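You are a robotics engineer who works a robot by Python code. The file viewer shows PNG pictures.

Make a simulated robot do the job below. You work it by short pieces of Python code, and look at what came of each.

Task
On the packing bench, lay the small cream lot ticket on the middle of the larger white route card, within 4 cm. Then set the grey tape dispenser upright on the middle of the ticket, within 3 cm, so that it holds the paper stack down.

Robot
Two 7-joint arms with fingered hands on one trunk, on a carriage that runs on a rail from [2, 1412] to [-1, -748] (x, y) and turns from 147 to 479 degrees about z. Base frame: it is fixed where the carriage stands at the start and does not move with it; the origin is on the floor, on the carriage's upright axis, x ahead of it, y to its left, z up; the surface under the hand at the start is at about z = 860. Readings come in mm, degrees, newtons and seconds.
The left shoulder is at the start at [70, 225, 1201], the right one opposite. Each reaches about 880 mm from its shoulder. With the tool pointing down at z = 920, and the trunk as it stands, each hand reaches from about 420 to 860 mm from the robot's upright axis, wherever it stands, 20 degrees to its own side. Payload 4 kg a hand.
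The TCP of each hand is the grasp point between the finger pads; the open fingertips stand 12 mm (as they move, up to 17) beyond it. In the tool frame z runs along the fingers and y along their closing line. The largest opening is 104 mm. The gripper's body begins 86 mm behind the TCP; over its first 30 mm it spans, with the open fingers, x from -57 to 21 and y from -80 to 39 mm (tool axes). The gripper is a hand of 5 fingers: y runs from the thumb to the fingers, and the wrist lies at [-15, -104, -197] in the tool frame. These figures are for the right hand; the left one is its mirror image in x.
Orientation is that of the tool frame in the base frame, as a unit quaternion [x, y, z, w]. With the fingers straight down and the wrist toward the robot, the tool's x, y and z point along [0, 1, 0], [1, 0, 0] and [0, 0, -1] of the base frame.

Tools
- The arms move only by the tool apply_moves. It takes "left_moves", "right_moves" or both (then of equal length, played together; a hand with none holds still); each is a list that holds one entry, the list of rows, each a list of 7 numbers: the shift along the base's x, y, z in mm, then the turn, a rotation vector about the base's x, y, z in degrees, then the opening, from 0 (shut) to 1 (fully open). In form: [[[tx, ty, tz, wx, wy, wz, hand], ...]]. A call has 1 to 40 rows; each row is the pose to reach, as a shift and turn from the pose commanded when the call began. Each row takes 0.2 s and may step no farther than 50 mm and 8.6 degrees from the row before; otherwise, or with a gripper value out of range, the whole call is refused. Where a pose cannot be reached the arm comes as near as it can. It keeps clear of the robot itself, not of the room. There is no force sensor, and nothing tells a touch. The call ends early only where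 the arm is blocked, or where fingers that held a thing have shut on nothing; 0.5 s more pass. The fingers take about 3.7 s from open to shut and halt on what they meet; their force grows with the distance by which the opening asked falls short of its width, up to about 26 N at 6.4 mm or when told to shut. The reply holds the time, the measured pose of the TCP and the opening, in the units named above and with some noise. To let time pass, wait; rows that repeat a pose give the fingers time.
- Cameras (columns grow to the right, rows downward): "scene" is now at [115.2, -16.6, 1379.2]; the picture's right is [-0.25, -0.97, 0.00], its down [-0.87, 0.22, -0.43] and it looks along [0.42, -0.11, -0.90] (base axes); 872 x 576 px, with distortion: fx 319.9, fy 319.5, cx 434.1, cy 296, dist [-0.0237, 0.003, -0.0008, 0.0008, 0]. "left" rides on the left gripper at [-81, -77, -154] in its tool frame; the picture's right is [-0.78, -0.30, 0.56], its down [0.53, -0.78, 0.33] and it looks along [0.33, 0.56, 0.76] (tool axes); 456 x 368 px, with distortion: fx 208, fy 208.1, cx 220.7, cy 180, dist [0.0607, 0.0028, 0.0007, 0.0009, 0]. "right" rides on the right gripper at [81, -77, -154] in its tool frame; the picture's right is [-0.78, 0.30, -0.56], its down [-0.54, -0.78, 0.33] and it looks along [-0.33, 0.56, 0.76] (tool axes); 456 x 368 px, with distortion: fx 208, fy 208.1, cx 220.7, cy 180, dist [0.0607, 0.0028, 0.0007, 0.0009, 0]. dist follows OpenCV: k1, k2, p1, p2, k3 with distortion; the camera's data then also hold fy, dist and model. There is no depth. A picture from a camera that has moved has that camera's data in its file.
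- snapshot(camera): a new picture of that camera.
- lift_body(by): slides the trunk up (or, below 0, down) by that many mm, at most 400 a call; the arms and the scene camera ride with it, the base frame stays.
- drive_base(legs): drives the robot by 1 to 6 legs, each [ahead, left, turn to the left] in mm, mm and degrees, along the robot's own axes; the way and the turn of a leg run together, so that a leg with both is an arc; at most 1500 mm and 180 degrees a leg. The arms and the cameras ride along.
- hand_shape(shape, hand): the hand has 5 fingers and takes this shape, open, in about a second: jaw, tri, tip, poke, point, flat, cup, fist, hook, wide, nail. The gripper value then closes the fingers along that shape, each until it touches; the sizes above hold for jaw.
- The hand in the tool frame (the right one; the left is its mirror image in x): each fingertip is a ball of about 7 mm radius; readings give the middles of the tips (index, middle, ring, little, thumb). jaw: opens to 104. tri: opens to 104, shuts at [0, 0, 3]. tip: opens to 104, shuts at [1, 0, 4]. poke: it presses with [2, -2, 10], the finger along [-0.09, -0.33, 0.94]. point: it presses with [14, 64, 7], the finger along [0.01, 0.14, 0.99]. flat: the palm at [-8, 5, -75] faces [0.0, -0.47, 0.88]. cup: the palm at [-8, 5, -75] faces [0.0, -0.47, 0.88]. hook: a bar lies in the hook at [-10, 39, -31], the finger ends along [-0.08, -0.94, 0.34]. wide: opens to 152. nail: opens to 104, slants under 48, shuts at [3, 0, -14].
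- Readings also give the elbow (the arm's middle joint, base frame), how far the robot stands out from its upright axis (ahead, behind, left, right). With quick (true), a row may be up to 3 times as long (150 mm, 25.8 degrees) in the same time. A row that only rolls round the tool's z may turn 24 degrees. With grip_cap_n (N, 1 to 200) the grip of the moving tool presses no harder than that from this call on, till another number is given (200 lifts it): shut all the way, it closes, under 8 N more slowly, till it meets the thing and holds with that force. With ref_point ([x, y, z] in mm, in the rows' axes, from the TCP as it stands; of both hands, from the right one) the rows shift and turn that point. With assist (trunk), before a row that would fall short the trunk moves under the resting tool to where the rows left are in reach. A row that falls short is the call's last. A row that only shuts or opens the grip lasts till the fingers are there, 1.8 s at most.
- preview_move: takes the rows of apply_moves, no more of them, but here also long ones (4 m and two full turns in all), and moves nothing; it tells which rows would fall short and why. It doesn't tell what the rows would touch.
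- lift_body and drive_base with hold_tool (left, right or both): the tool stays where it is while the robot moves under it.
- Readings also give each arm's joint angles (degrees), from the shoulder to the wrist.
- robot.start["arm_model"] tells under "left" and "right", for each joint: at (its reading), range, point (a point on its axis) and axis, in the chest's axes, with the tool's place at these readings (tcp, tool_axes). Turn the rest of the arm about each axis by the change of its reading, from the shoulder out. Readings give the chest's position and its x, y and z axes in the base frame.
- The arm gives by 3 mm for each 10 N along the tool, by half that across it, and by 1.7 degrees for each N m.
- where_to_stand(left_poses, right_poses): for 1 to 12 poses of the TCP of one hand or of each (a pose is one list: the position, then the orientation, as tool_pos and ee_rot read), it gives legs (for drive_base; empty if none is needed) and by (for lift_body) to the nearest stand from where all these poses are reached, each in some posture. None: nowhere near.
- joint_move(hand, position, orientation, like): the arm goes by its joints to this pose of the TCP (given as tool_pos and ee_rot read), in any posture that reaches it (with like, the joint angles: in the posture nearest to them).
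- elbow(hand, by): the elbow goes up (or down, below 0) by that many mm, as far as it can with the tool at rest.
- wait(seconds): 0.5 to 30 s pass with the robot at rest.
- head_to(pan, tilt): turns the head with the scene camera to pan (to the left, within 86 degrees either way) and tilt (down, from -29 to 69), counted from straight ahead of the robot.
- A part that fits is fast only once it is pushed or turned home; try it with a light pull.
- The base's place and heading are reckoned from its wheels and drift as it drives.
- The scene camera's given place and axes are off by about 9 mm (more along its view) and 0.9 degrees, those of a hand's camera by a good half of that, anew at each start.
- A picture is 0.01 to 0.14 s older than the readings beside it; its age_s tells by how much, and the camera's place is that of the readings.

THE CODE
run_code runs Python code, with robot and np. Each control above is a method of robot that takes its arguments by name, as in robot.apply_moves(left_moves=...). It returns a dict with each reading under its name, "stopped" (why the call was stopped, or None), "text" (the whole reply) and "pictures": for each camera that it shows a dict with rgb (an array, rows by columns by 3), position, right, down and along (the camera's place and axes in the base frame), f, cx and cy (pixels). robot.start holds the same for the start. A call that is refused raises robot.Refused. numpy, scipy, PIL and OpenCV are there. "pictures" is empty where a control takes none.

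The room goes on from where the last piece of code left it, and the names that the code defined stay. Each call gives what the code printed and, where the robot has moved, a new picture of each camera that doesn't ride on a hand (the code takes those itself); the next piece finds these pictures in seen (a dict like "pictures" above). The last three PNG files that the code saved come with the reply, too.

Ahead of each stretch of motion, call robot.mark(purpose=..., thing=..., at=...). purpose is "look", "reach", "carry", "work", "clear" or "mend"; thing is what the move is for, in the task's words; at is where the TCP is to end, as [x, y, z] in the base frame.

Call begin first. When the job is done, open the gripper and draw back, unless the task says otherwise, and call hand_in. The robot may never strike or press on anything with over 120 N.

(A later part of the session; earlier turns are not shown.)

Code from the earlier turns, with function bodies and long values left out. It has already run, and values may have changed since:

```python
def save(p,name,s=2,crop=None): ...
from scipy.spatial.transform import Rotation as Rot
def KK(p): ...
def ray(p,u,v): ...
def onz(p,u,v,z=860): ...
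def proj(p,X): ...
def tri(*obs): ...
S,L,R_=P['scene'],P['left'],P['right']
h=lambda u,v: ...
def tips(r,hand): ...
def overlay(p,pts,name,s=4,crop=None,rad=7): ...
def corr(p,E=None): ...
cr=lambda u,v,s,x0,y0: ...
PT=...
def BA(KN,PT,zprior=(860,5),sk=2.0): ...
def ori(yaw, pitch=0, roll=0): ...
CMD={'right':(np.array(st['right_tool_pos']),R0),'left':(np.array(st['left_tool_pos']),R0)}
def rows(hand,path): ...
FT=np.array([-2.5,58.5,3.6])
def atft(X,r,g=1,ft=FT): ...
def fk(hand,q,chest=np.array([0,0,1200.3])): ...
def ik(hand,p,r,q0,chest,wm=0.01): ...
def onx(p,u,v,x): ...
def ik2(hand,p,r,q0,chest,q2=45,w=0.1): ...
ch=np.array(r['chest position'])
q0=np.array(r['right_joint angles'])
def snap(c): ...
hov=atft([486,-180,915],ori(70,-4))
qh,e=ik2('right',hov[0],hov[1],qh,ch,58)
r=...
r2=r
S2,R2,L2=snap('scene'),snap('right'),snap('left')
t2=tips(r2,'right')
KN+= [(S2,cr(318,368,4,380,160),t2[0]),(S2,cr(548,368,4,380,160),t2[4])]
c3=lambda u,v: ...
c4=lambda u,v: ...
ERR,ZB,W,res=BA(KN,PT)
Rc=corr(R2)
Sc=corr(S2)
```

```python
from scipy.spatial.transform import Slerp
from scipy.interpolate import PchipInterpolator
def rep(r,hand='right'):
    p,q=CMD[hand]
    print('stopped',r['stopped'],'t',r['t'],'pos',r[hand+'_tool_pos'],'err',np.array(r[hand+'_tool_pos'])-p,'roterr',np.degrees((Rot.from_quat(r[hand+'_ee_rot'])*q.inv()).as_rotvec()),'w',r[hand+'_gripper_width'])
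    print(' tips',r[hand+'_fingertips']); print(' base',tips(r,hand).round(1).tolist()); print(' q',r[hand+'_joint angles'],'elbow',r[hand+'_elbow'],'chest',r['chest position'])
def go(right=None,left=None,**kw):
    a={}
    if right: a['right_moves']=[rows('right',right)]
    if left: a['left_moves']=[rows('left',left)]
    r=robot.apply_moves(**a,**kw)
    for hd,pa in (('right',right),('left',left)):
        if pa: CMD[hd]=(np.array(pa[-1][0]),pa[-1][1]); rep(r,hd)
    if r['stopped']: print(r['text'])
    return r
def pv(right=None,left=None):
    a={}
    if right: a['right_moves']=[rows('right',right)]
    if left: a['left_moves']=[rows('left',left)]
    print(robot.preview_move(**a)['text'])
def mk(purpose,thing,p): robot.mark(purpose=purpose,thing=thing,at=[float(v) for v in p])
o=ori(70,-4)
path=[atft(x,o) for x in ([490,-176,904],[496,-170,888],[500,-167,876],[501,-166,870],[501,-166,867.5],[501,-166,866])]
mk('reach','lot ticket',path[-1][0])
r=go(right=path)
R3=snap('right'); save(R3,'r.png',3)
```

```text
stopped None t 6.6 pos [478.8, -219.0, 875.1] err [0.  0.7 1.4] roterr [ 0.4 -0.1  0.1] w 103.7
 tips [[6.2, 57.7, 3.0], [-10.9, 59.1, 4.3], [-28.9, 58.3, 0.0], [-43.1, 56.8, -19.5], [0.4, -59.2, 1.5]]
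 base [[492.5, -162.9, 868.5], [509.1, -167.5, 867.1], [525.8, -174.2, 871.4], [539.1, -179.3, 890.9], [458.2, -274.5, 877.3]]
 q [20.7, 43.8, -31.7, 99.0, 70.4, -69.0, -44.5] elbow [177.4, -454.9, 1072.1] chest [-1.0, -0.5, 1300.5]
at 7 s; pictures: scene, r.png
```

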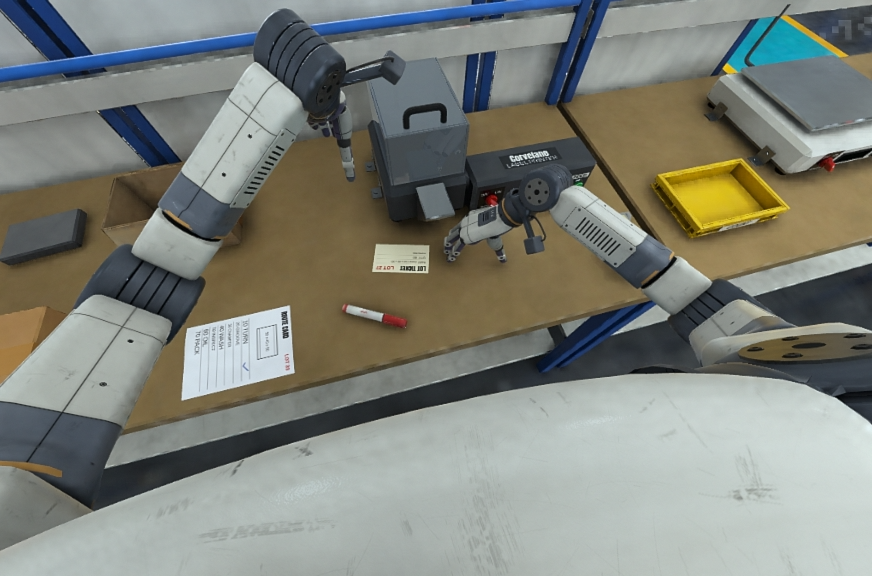

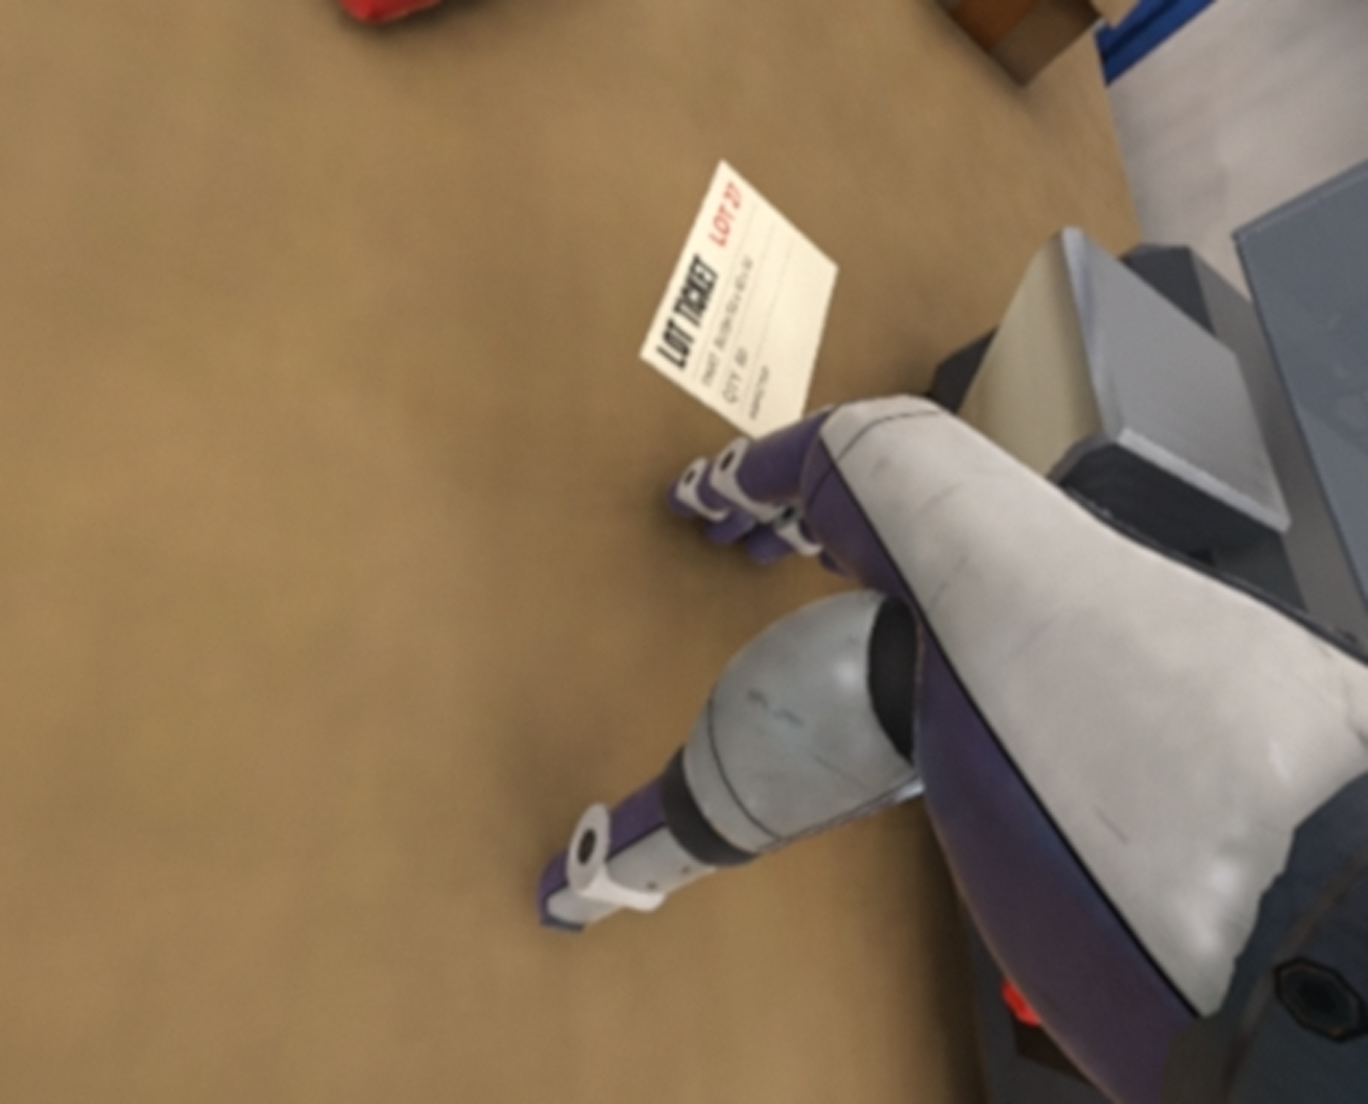

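```python
r3=r
S3,R3b,L3=snap('scene'),snap('right'),snap('left')
Rc=corr(R3); print([onz(Rc,*c3(*q),860.5) for q in [(722,158),(639,355),(839,267)]])
save(S3,'s.png',8,(355,215,535,300)); save(L3,'l.png',4,(260,200,456,368)); save(R3b,'r.png',8,(195,40,305,200))
```

```text
[array([512.2,  11.1, 860.5]), array([ 476.3, -110.2,  860.5]), array([585.5, -10.2, 860.5])]
at 7 s; pictures: s.png, l.png, r.png
```

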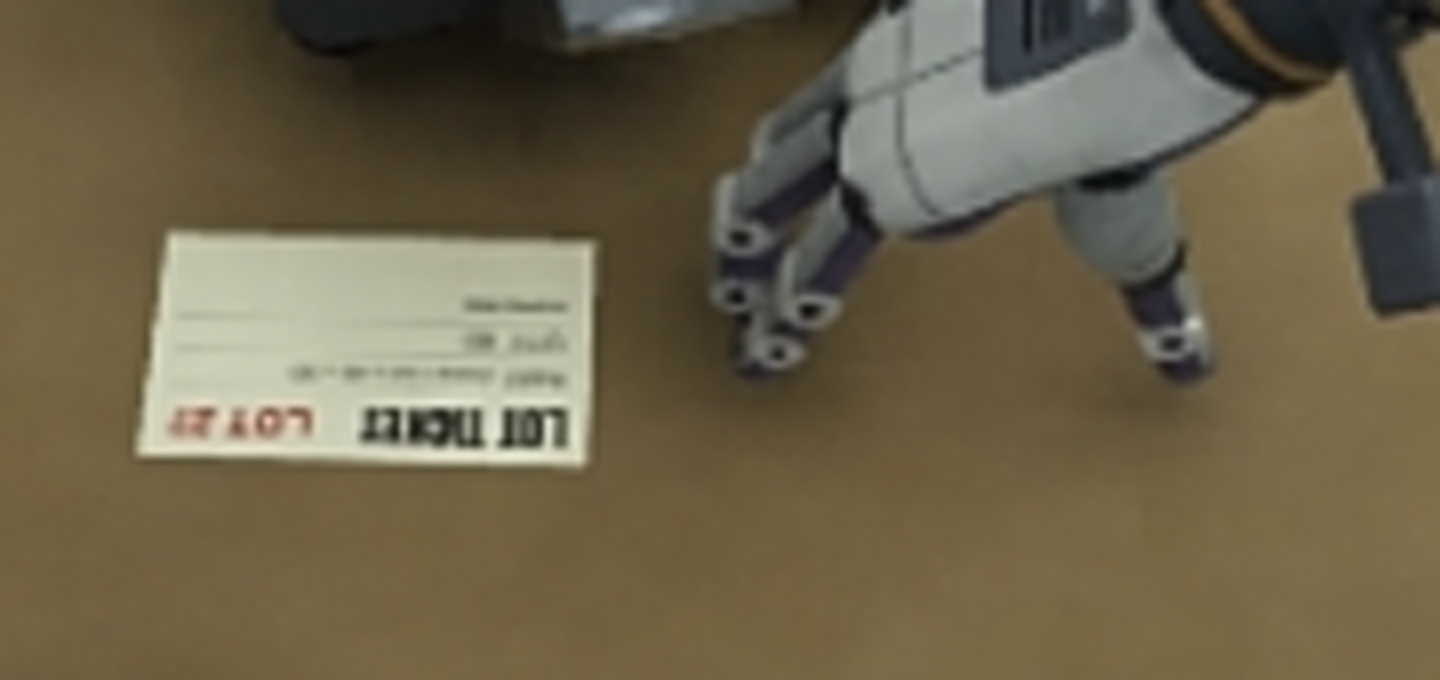

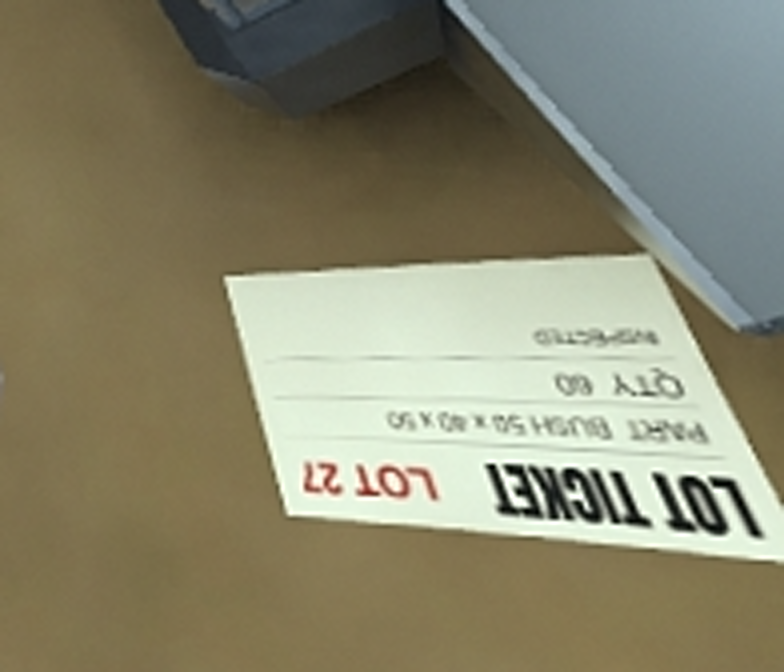

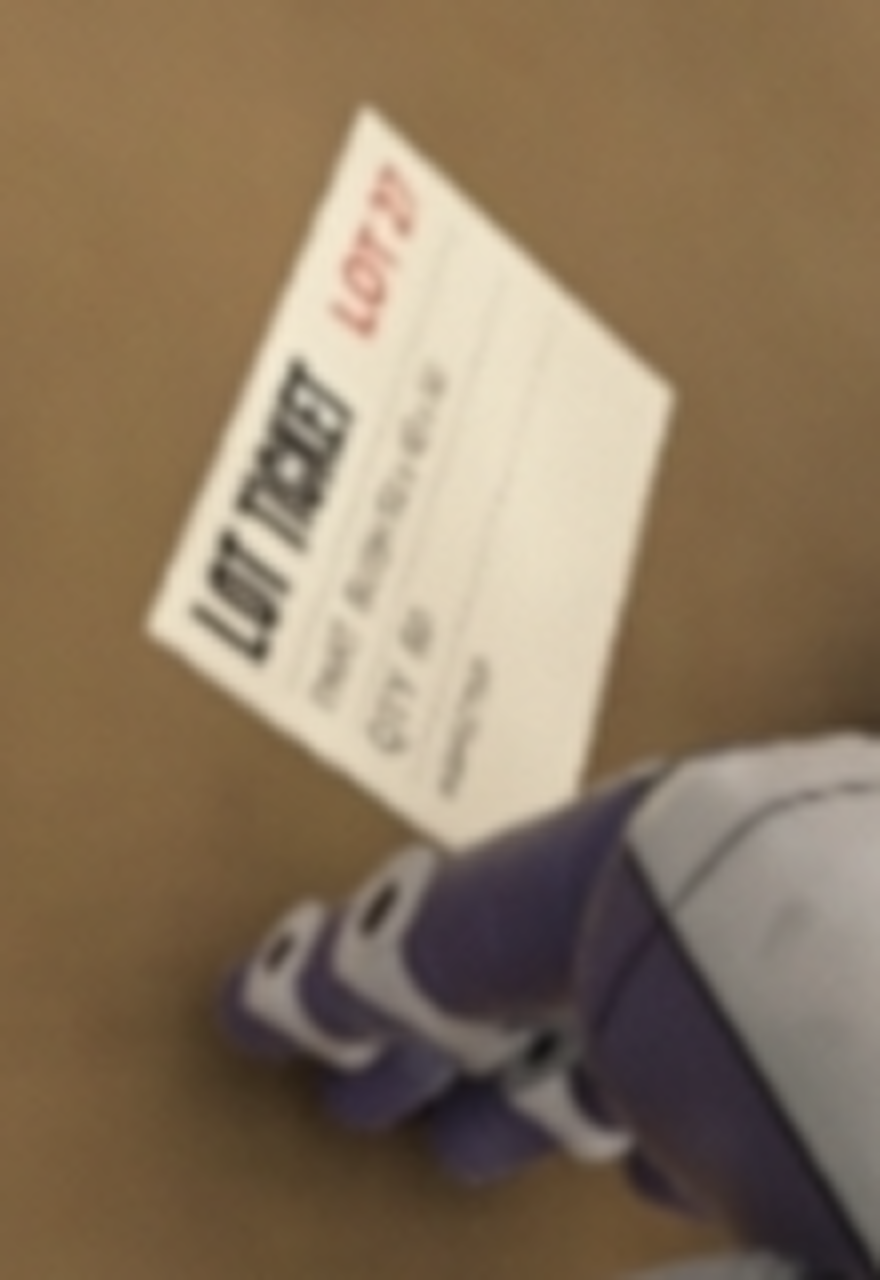

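```python
ZB=860.3
Lc=corr(L3); a=[onz(Lc,*cr(u,v,4,260,200),ZB) for u,v in [(224,276),(287,516)]]; Lc0=corr(L2); b=[onz(Lc0,*h(u,v),ZB) for u,v in [(786,527),(851,671)]]
print(a,b,[x-y for x,y in zip(a,b)])
Sc=corr(S3); tk=np.array([onz(Sc,*cr(u,v,8,355,215),ZB) for u,v in [(169,230),(598,241),(586,467),(136,456)]]); print(tk,tk.mean(0))
def spline(keys,n,ease=True):
    keys=np.array(keys,float); t=keys[:,0]; f=PchipInterpolator(t,keys[:,1:])
    s=np.linspace(0,1,n+1)[1:]
    if ease: s=0.5*s+0.5*(3*s**2-2*s**3)
    return f(t[0]+s*(t[-1]-t[0]))
def chk(hand,path):
    p,q=CMD[hand]; m=[0,0]
    for a,b,g in path:
        m=[max(m[0],np.linalg.norm(a-p)),max(m[1],np.degrees((b*q.inv()).magnitude()))]; p,q=a,b
    print('rows',len(path),'max step',np.round(m,1))
HULL=np.array([[x,y,z] for x in np.linspace(-58,24,7) for y,z in [(66,8),(74,-20),(72,-45),(60,-65),(50,-80),(39,-95),(39,-116),(0,-100),(0,-130),(-40,-100),(-40,-130),(-80,-100)]])
def boxd(Pts,lo,hi): return np.linalg.norm(np.maximum(0,np.maximum(np.array(lo)-Pts,Pts-np.array(hi))),axis=1).min()
K=spline([[0,501,-166,866,70],[.15,497,-164,884,66],[.5,484,-115,895,25],[.85,513,-64,884,-12],[1,523,-58,872,-16]],15)
path=[atft(k[:3],ori(k[3],-4)) for k in K]; chk('right',path)
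print([round(boxd(r_.apply(HULL)+p,[531,-178,940],[620,-118,978])) for p,r_,g in path])
pv(right=path+[atft([420,-200,866],ori(0,-4)),atft([380,-250,866],ori(8,-4)),atft([340,-280,866],ori(12,20)),atft([310,-290,866],ori(14,45)),(np.array([290,-295,865.]),ori(14,70),0)])
```

```text
[array([585.5,  -9.6, 860.3]), array([512.9,  11.8, 860.3])] [array([ 559.6, -103. ,  860.3]), array([487.6, -82.2, 860.3])] [array([25.9, 93.5,  0. ]), array([25.3, 94. ,  0. ])]
[[ 585.2  -10.   860.3]
 [ 550.5 -130.6  860.3]
 [ 477.2 -108.4  860.3]
 [ 511.8   12.4  860.3]] [531.2 -59.2 860.3]
rows 15 max step [25.7 11.4]
[0, 0, 0, 0, 0, 0, 4, 11, 15, 16, 15, 16, 17, 19, 18]
every row is in reach
right fingertips at the last pose, as now bent (base frame): [[311.0, -284.0, 918.0], [316.0, -300.0, 919.0], [316.0, -317.0, 920.0], [302.0, -336.0, 925.0], [272.0, -299.0, 809.0]]
at 7 s; pictures: scene
```

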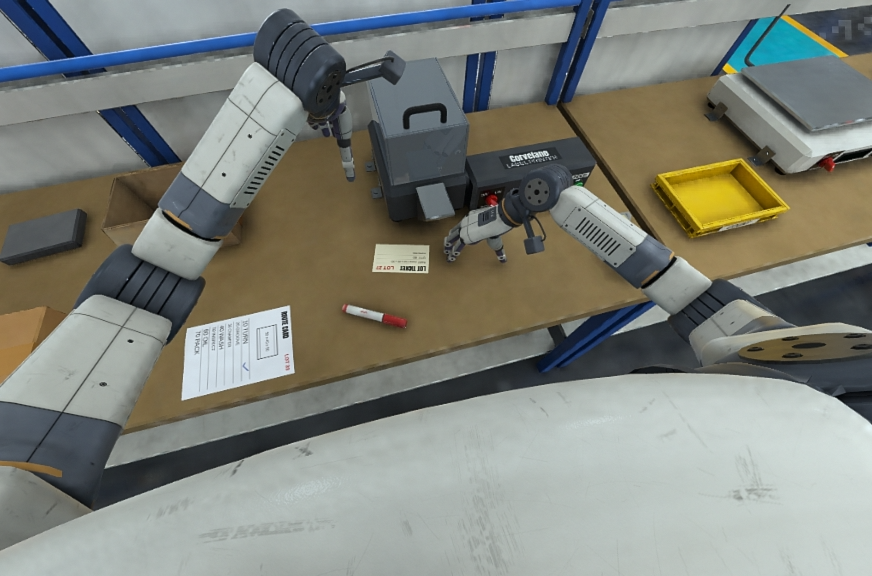

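```python
Sc=corr(S); MA,MB=onz(Sc,*h(806,605),ZB+9),onz(Sc,*h(658,570),ZB+9); print(MA,MB)
def segd(X,A,B):
    t=np.clip((X-A)@(B-A)/((B-A)@(B-A)),0,1); return np.linalg.norm(X-A-t*(B-A))
K=spline([[0,501,-166,866,70],[.1,496,-168,874,67],[.3,474,-150,886,50],[.55,480,-105,890,28],[.85,513,-64,882,4],[1,523,-57,872,-3]],15)
path=[atft(k[:3],ori(k[3],-4)) for k in K]; chk('right',path)
print([round(boxd(r_.apply(HULL)+p,[531,-178,950],[620,-118,978])) for p,r_,g in path])
print([round(segd(r_.apply([0,-59,2])+p,MA,MB)-19) for p,r_,g in path])
pv(right=path)
```

```text
[368.5 -36.3 869.3] [435.6  85.4 869.3]
rows 15 max step [22.4  7.4]
[6, 8, 4, 6, 11, 14, 15, 16, 16, 15, 11, 8, 7, 9, 12]
[236, 234, 225, 208, 187, 165, 137, 109, 83, 59, 40, 30, 25, 23, 22]
every row is in reach
right fingertips at the last pose, as now bent (base frame): [[523.0, -48.0, 873.0], [523.0, -66.0, 872.0], [522.0, -82.0, 876.0], [521.0, -97.0, 895.0], [406.0, -48.0, 882.0]]
at 7 s; pictures: scene
```

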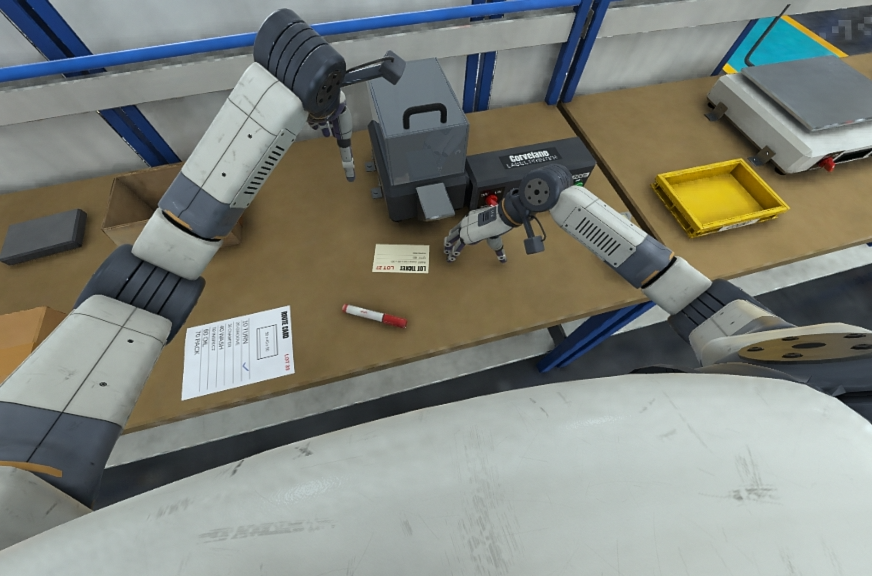

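```python
K=spline([[0,501,-166,866,70,0],[.1,495,-168,874,67,-1],[.3,472,-150,886,50,-3],[.55,477,-105,890,28,-4.4],[.85,511,-62,882,4,-4.4],[1,523,-57,871.5,-3,-4.4]],15)
path=[atft(k[:3],ori(k[3],-4,k[4])) for k in K]; chk('right',path)
print([round(boxd(r_.apply(HULL)+p,[531,-178,950],[620,-118,978])) for p,r_,g in path])
mk('mend','lot ticket',path[-1][0])
r=go(right=path)
R4,L4=snap('right'),snap('left'); save(R4,'r.png',3); save(L4,'l.png',2)
```

```text
rows 15 max step [22.5  7.4]
[7, 8, 4, 7, 15, 15, 16, 17, 17, 14, 14, 12, 12, 12, 13]
stopped None t 10.1 pos [465.9, -51.2, 879.3] err [ 0.8 -0.3  0.3] roterr [-0.   0.   0.1] w 104.0
 tips [[6.2, 57.7, 3.0], [-10.9, 59.1, 4.3], [-28.9, 58.3, 0.0], [-43.1, 56.8, -19.5], [0.4, -59.2, 1.5]]
 base [[523.5, -48.5, 871.8], [523.9, -65.7, 871.7], [522.5, -83.3, 877.4], [521.7, -95.9, 898.0], [406.8, -47.6, 881.9]]
 q [16.7, 11.4, -45.5, 109.0, -7.4, -93.5, 46.4] elbow [181.3, -277.8, 986.4] chest [-0.7, -0.1, 1300.8]
at 10 s; pictures: scene, r.png, l.png
```

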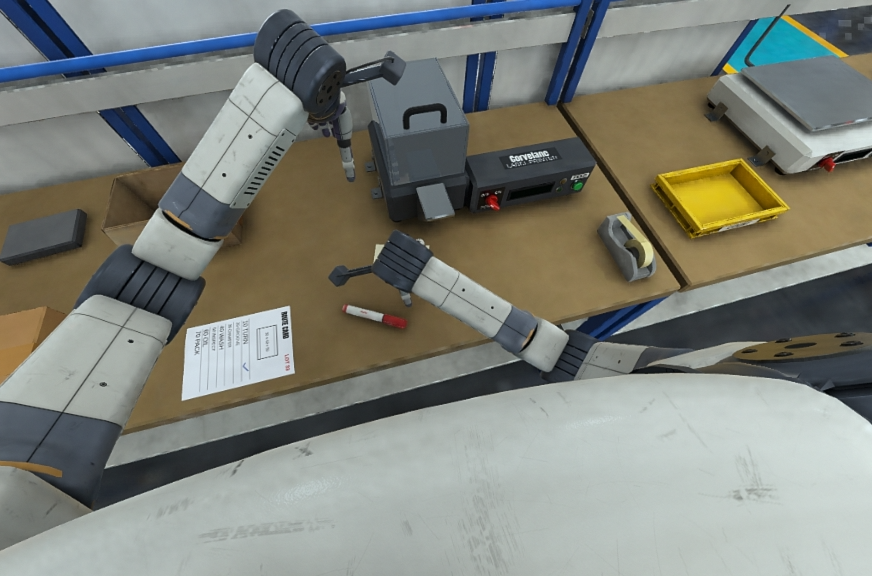

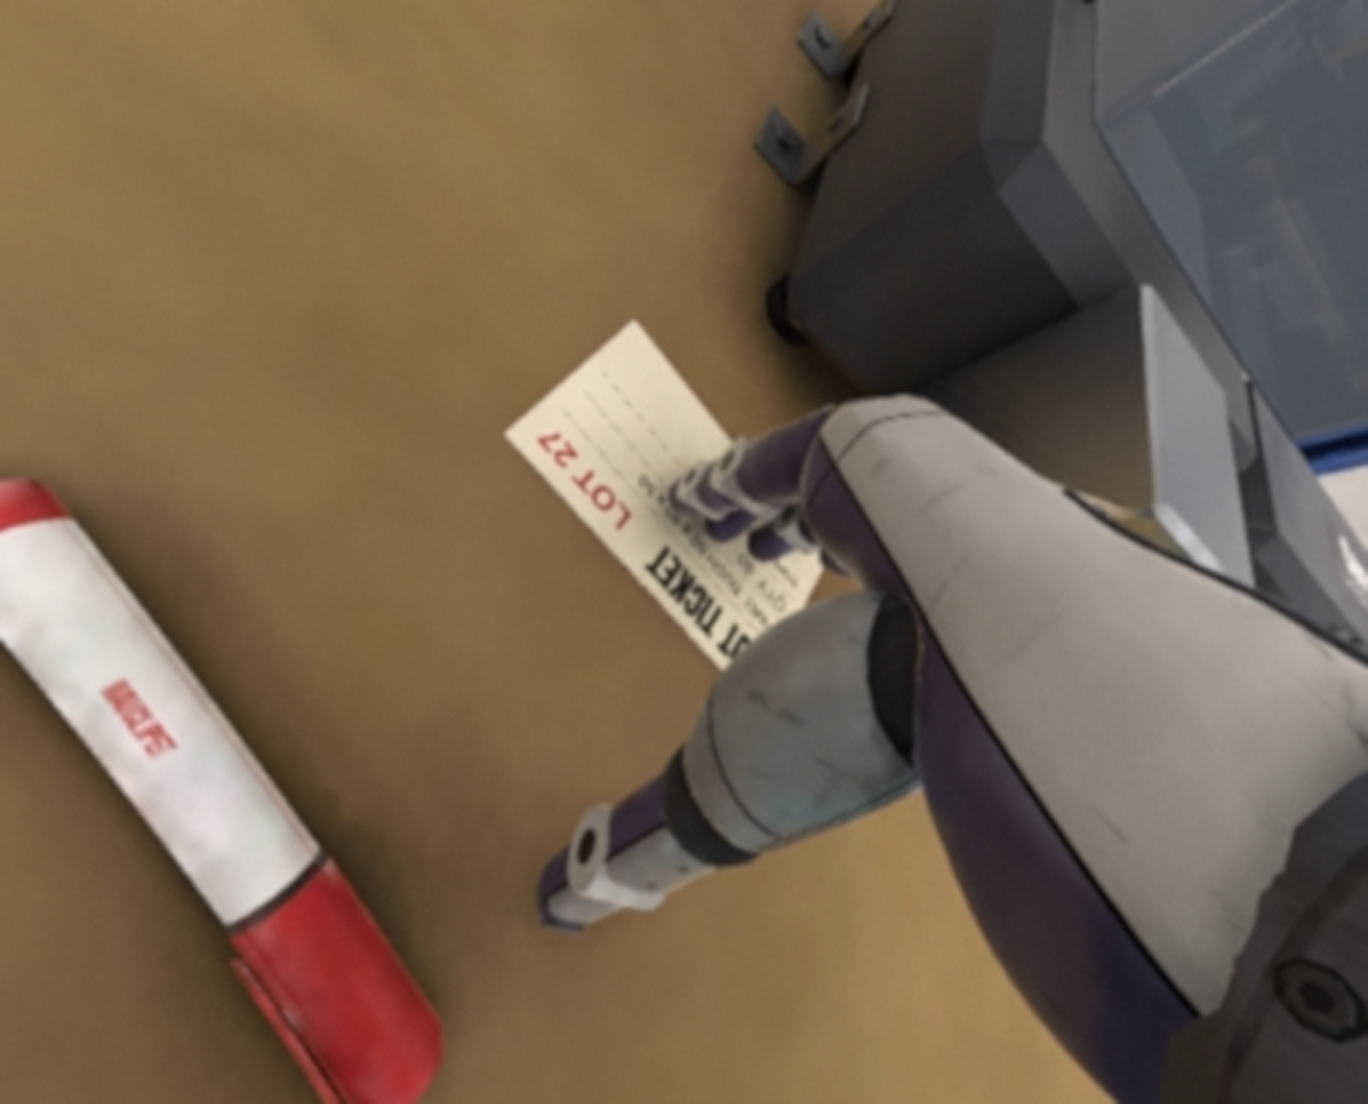

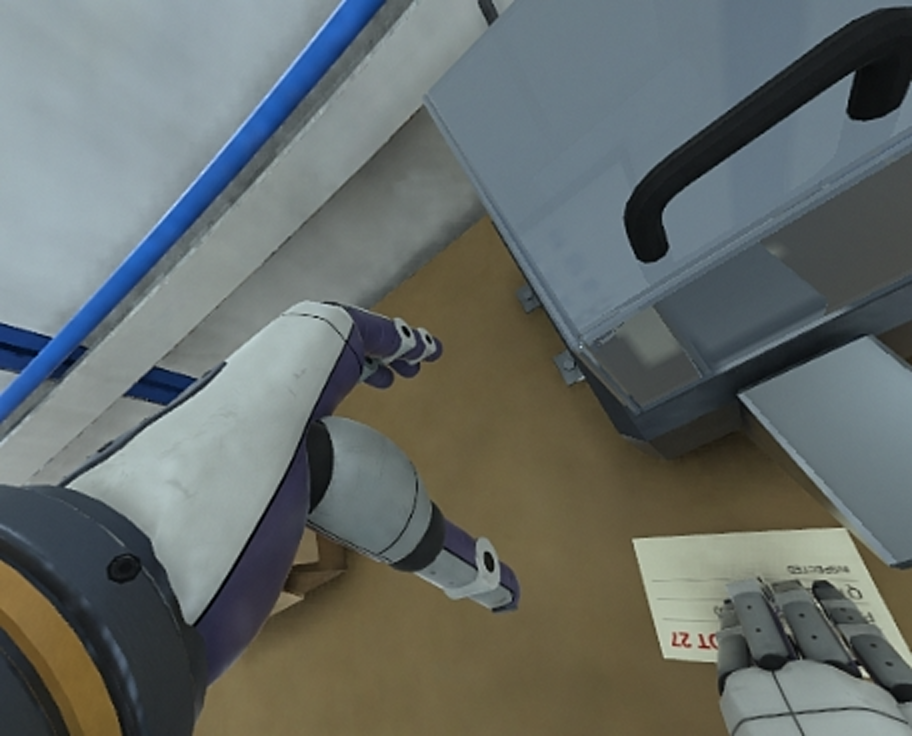

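```python
S4=snap('scene')
o=ori(-3,-4,-4.4)
path=[atft([523,-57,z],o) for z in (869.5,868,867,866.2)]
mk('reach','lot ticket',path[-1][0])
r=go(right=path)
R5,L5=snap('right'),snap('left'); save(R5,'r.png',6,(150,90,310,240)); save(L5,'l.png',4,(260,200,456,368)); save(S4,'s.png',10,(585,200,675,295))
```

```text
stopped None t 11.1 pos [465.2, -49.7, 876.1] err [0.1 1.2 2.4] roterr [ 0.2 -0.3  0.2] w 103.5
 tips [[6.2, 57.7, 3.0], [-10.9, 59.1, 4.3], [-28.9, 58.3, 0.0], [-43.1, 56.8, -19.5], [0.4, -59.2, 1.5]]
 base [[522.8, -46.8, 868.9], [523.3, -64.0, 868.8], [521.9, -81.6, 874.5], [521.0, -94.3, 895.0], [406.1, -46.3, 878.4]]
 q [16.2, 11.6, -45.6, 108.8, -7.8, -92.6, 46.7] elbow [175.8, -280.3, 986.6] chest [-1.2, 0.1, 1300.8]
at 11 s; pictures: scene, r.png, l.png, s.png
```

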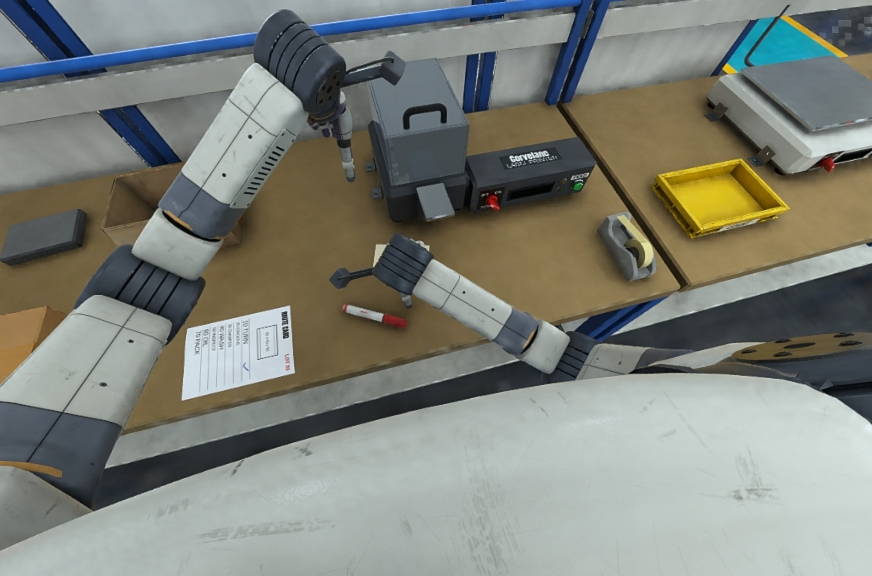

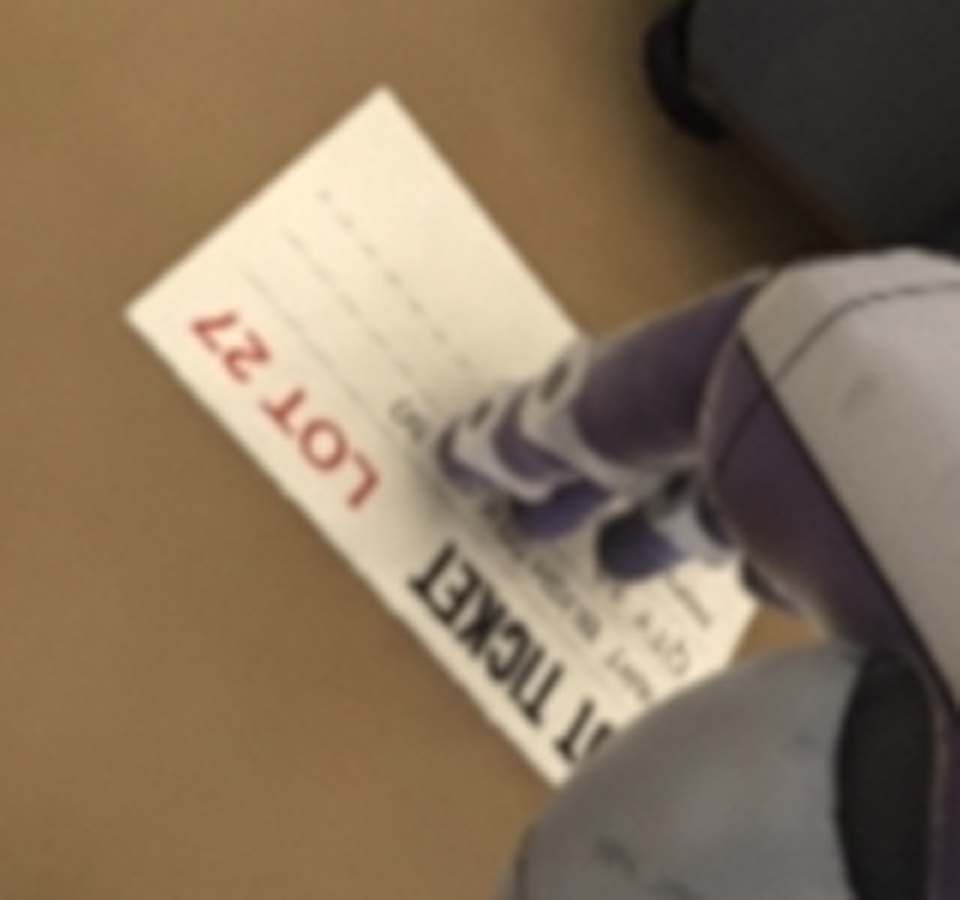

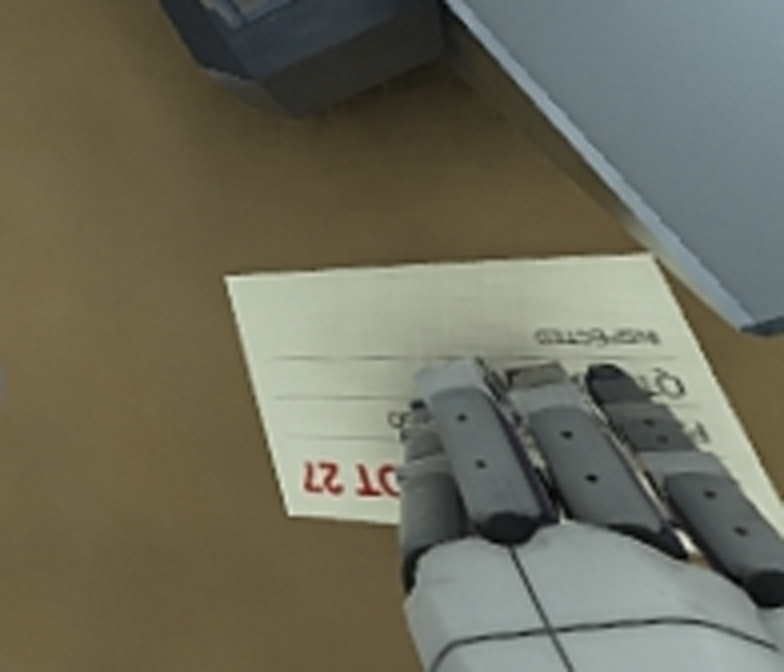

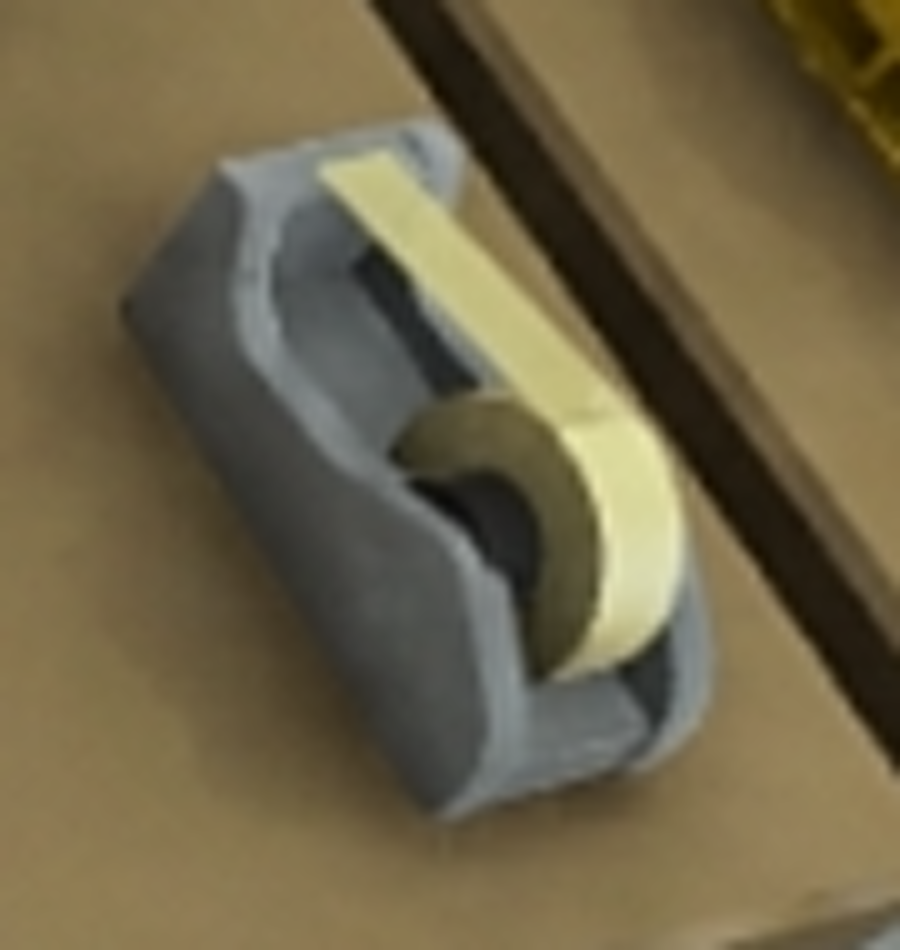

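```python
K=spline([[0,523,-57,866.6,-3],[.33,490,-130,866.9,2],[.7,440,-213,866.9,9],[1,398,-262,866.9,14]],14)
path=[atft(k[:3],ori(k[3],-4,-4.4)) for k in K]; chk('right',path)
print([round(boxd(r_.apply(HULL)+p,[531,-178,950],[620,-118,978])) for p,r_,g in path])
print([round(segd(r_.apply([0,-59,2])+p,MA,MB)-19) for p,r_,g in path])
mk('work','lot ticket',path[-1][0])
r=go(right=path)
R6,S6=snap('right'),snap('scene'); save(R6,'r.png',3); save(S6,'s.png',4,(400,200,700,400))
```

```text
rows 14 max step [25.6  1.8]
[13, 16, 21, 27, 34, 45, 57, 69, 83, 96, 109, 121, 131, 139]
[22, 28, 39, 55, 75, 98, 123, 148, 172, 192, 210, 225, 237, 246]
stopped None t 14.3 pos [340.1, -270.4, 876.1] err [-0.8  2.7  1.7] roterr [ 0.1 -0.3 -0. ] w 104.0
 tips [[6.2, 57.7, 3.0], [-10.8, 60.4, 3.8], [-28.9, 58.3, 0.0], [-43.1, 56.8, -19.5], [0.4, -59.2, 1.5]]
 base [[394.4, -251.0, 868.9], [401.1, -266.9, 869.2], [403.6, -284.6, 874.5], [406.4, -297.0, 895.1], [282.5, -284.1, 878.4]]
 q [-18.8, 62.2, -22.5, 134.4, 15.5, -58.7, 42.4] elbow [35.2, -521.7, 1139.2] chest [-0.4, -0.4, 1299.2]
at 14 s; pictures: scene, r.png, s.png
```

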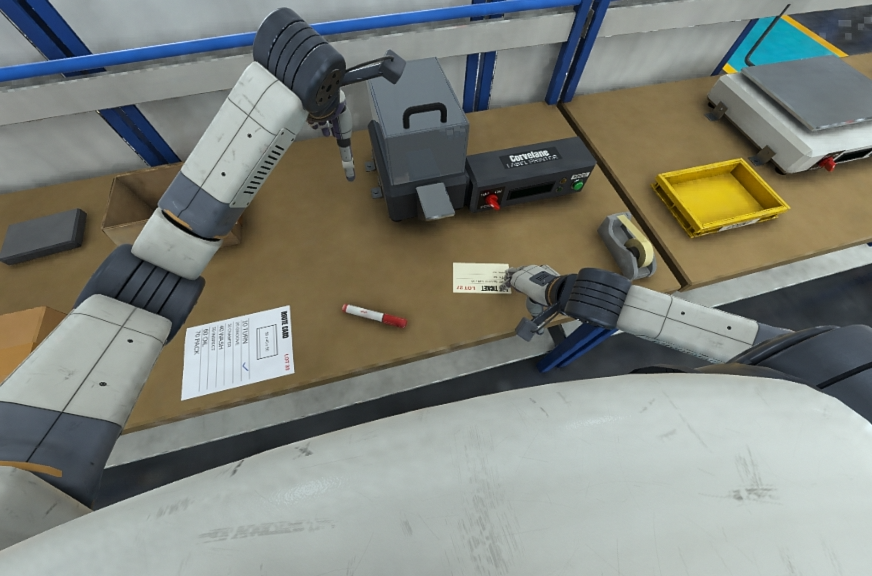

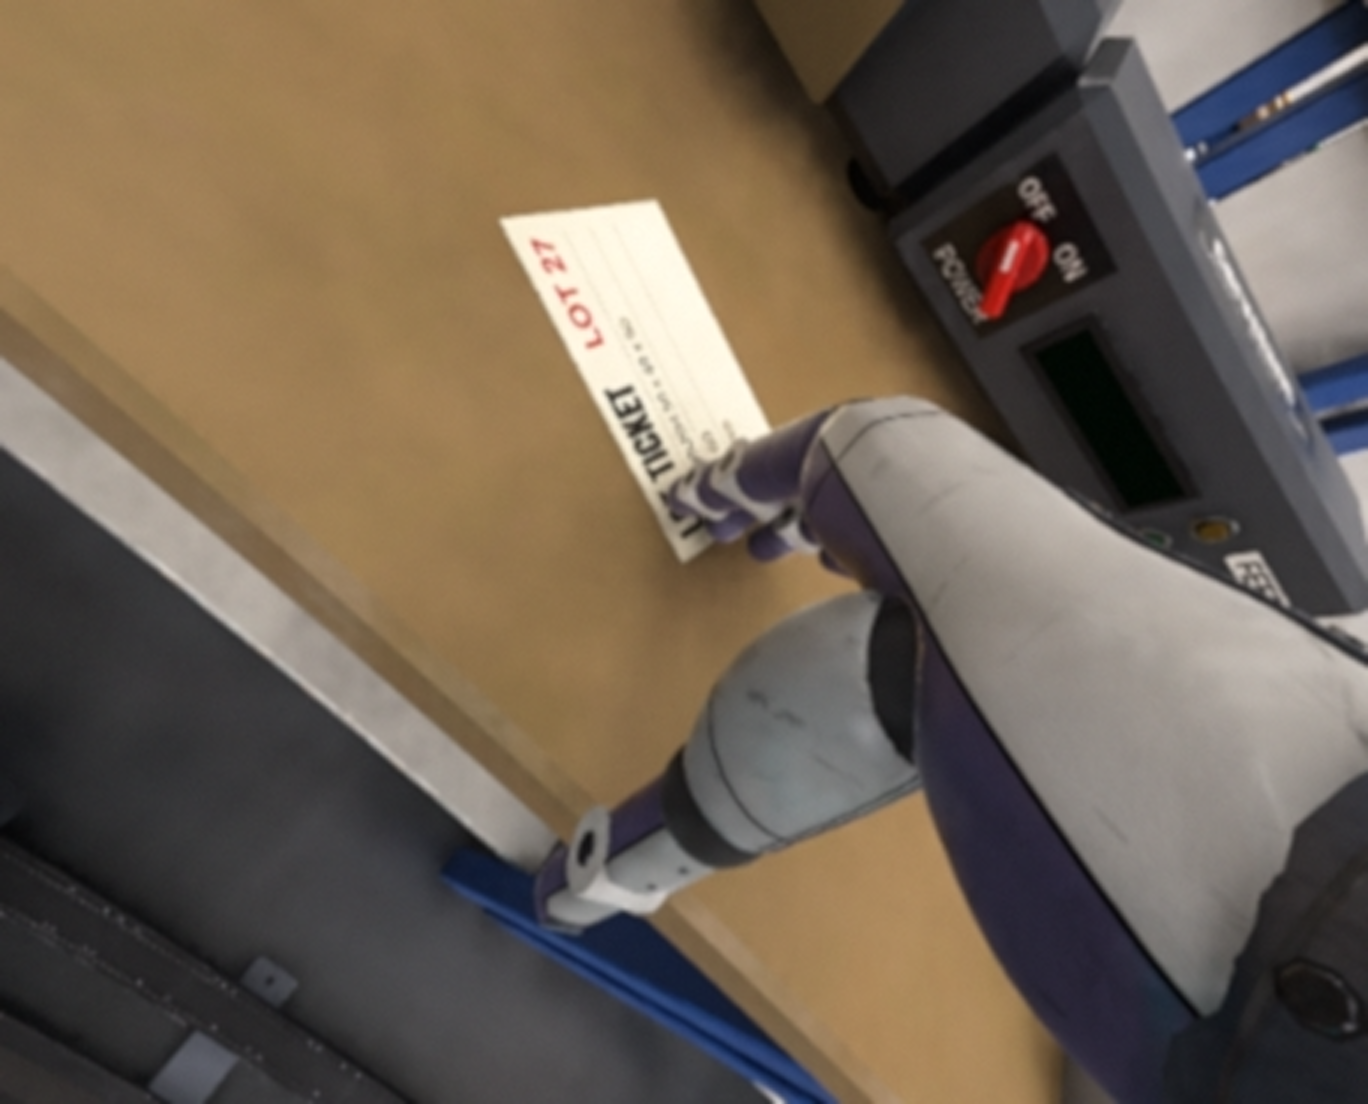

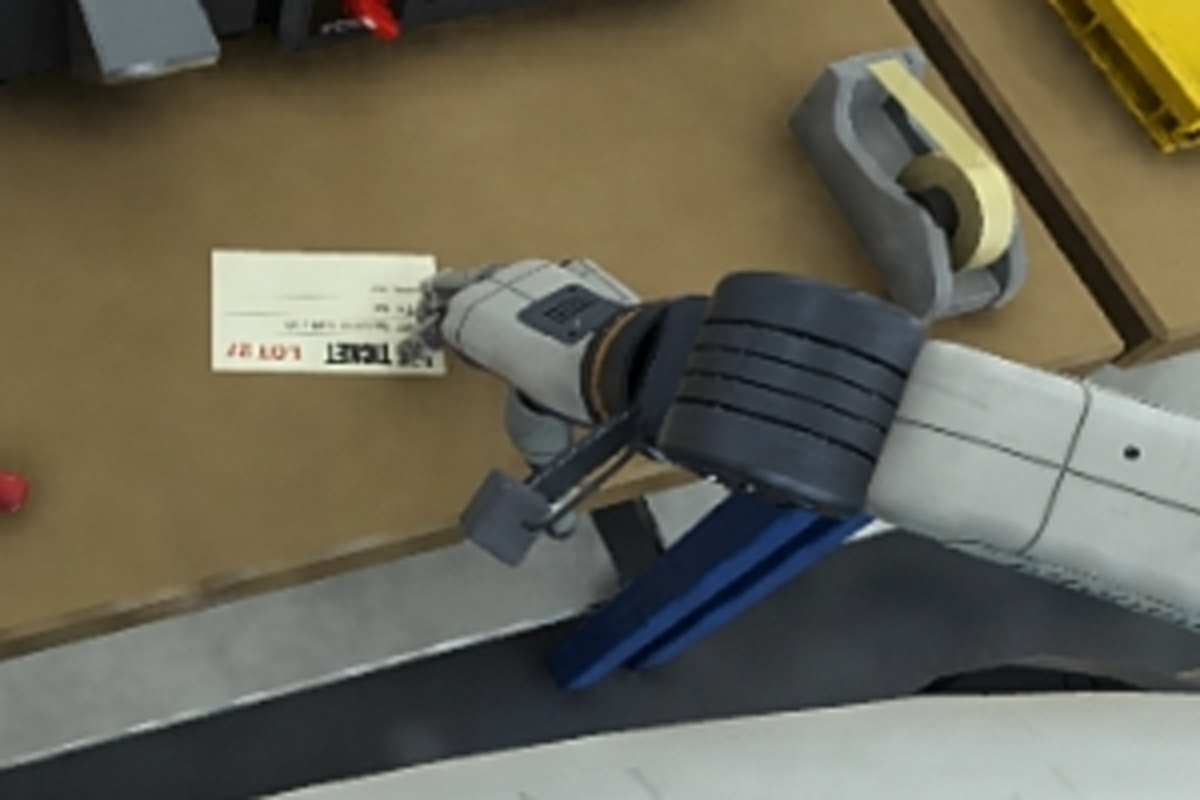

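```python
Sc=corr(S6); tk=np.array([onz(Sc,*cr(u,v,4,400,200),ZB+.5) for u,v in [(212,250),(434,255),(445,376),(212,371)]]); C=tk.mean(0); print(tk,C)
Rc=corr(R6); print([onz(Rc,*c3(*q),ZB+.5) for q in [(657,199),(683,563),(498,217)]])
x0,y0=C[0]+17,C[1]+6
K=spline([[0,398,-262,866.9,14],[.2,400,-259,875,13.5],[.55,(398+x0)/2+5,(-262+y0)/2+5,880,9],[.85,x0,y0,872,5],[1,x0,y0,868.3,5]],8)
path=[atft(k[:3],ori(k[3],-4,-4)) for k in K]; chk('right',path)
K=spline([[0,x0,y0,867.8,5,-4,-4],[.1,x0-6,y0-4,867.6,5,-4,-4],[.5,400,y0-30,867.5,3,-2,-3.5],[1,x0-95,y0-58,867.0,0,24,-1]],10)
path_b=[atft(k[:3],ori(*k[3:])) for k in K]
chk('right',path+path_b); print([ (r_.apply([0,-59,2])+p).round().tolist() for p,r_,g in path_b])
pv(right=path+path_b+[atft([315,-280,866],ori(-2,45)),(np.array([285,-285,865.]),ori(-5,70),0)])
mk('mend','lot ticket',path[-1][0]); r=go(right=path)
mk('work','lot ticket',path_b[-1][0]); r=go(right=path_b)
R7,S7=snap('right'),snap('scene'); save(R7,'r.png',3); save(S7,'s.png',4,(400,200,700,400))
```

```text
[[ 490.1 -169.7  860.8]
 [ 455.8 -291.   860.8]
 [ 381.8 -269.6  860.8]
 [ 416.1 -148.3  860.8]] [ 436.  -219.6  860.8]
[array([ 489.6, -168.7,  860.8]), array([ 381.1, -268. ,  860.8]), array([ 416.2, -147.3,  860.8])]
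rows 8 max step [22.9  2.4]
rows 18 max step [22.9  6.6]
[[332.0, -223.0, 877.0], [325.0, -227.0, 877.0], [313.0, -233.0, 876.0], [297.0, -240.0, 875.0], [283.0, -247.0, 873.0], [271.0, -253.0, 867.0], [261.0, -259.0, 856.0], [254.0, -264.0, 843.0], [251.0, -268.0, 830.0], [250.0, -270.0, 821.0]]
every row is in reach
right fingertips at the last pose, as now bent (base frame): [[308.0, -281.0, 918.0], [308.0, -298.0, 920.0], [303.0, -315.0, 920.0], [283.0, -328.0, 925.0], [267.0, -283.0, 809.0]]
stopped None t 16.2 pos [394.2, -216.8, 877.1] err [-0.6 -1.1  1.3] roterr [ 0.2 -0.  -0.1] w 104.0
 tips [[6.2, 57.7, 3.0], [-11.0, 59.3, 4.4], [-28.9, 58.3, 0.0], [-43.1, 56.8, -19.5], [0.4, -59.2, 1.5]]
 base [[450.9, -206.2, 869.7], [453.8, -223.2, 869.3], [454.6, -240.8, 875.0], [455.6, -253.6, 895.4], [335.2, -221.3, 879.7]]
 q [-1.7, 43.3, -31.2, 129.0, 10.7, -77.0, 41.9] elbow [79.1, -451.0, 1046.6] chest [-0.2, -0.5, 1299.2]
stopped None t 18.7 pos [302.1, -270.0, 846.3] err [-0.9 -0.5 -0.2] roterr [-0.3 -0.1  0.1] w 104.0
 tips [[6.2, 57.7, 3.0], [-11.0, 59.3, 4.4], [-28.9, 58.3, 0.0], [-43.1, 56.8, -19.5], [0.4, -59.2, 1.5]]
 base [[356.0, -263.2, 867.0], [358.1, -280.4, 866.7], [355.4, -298.2, 870.7], [346.1, -312.1, 888.2], [248.7, -270.3, 820.8]]
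 q [-50.8, 37.2, -10.0, 128.0, -51.7, -29.8, 78.6] elbow [-127.9, -427.4, 1113.5] chest [-0.2, -0.1, 1299.4]
at 19 s; pictures: scene, r.png, s.png
```

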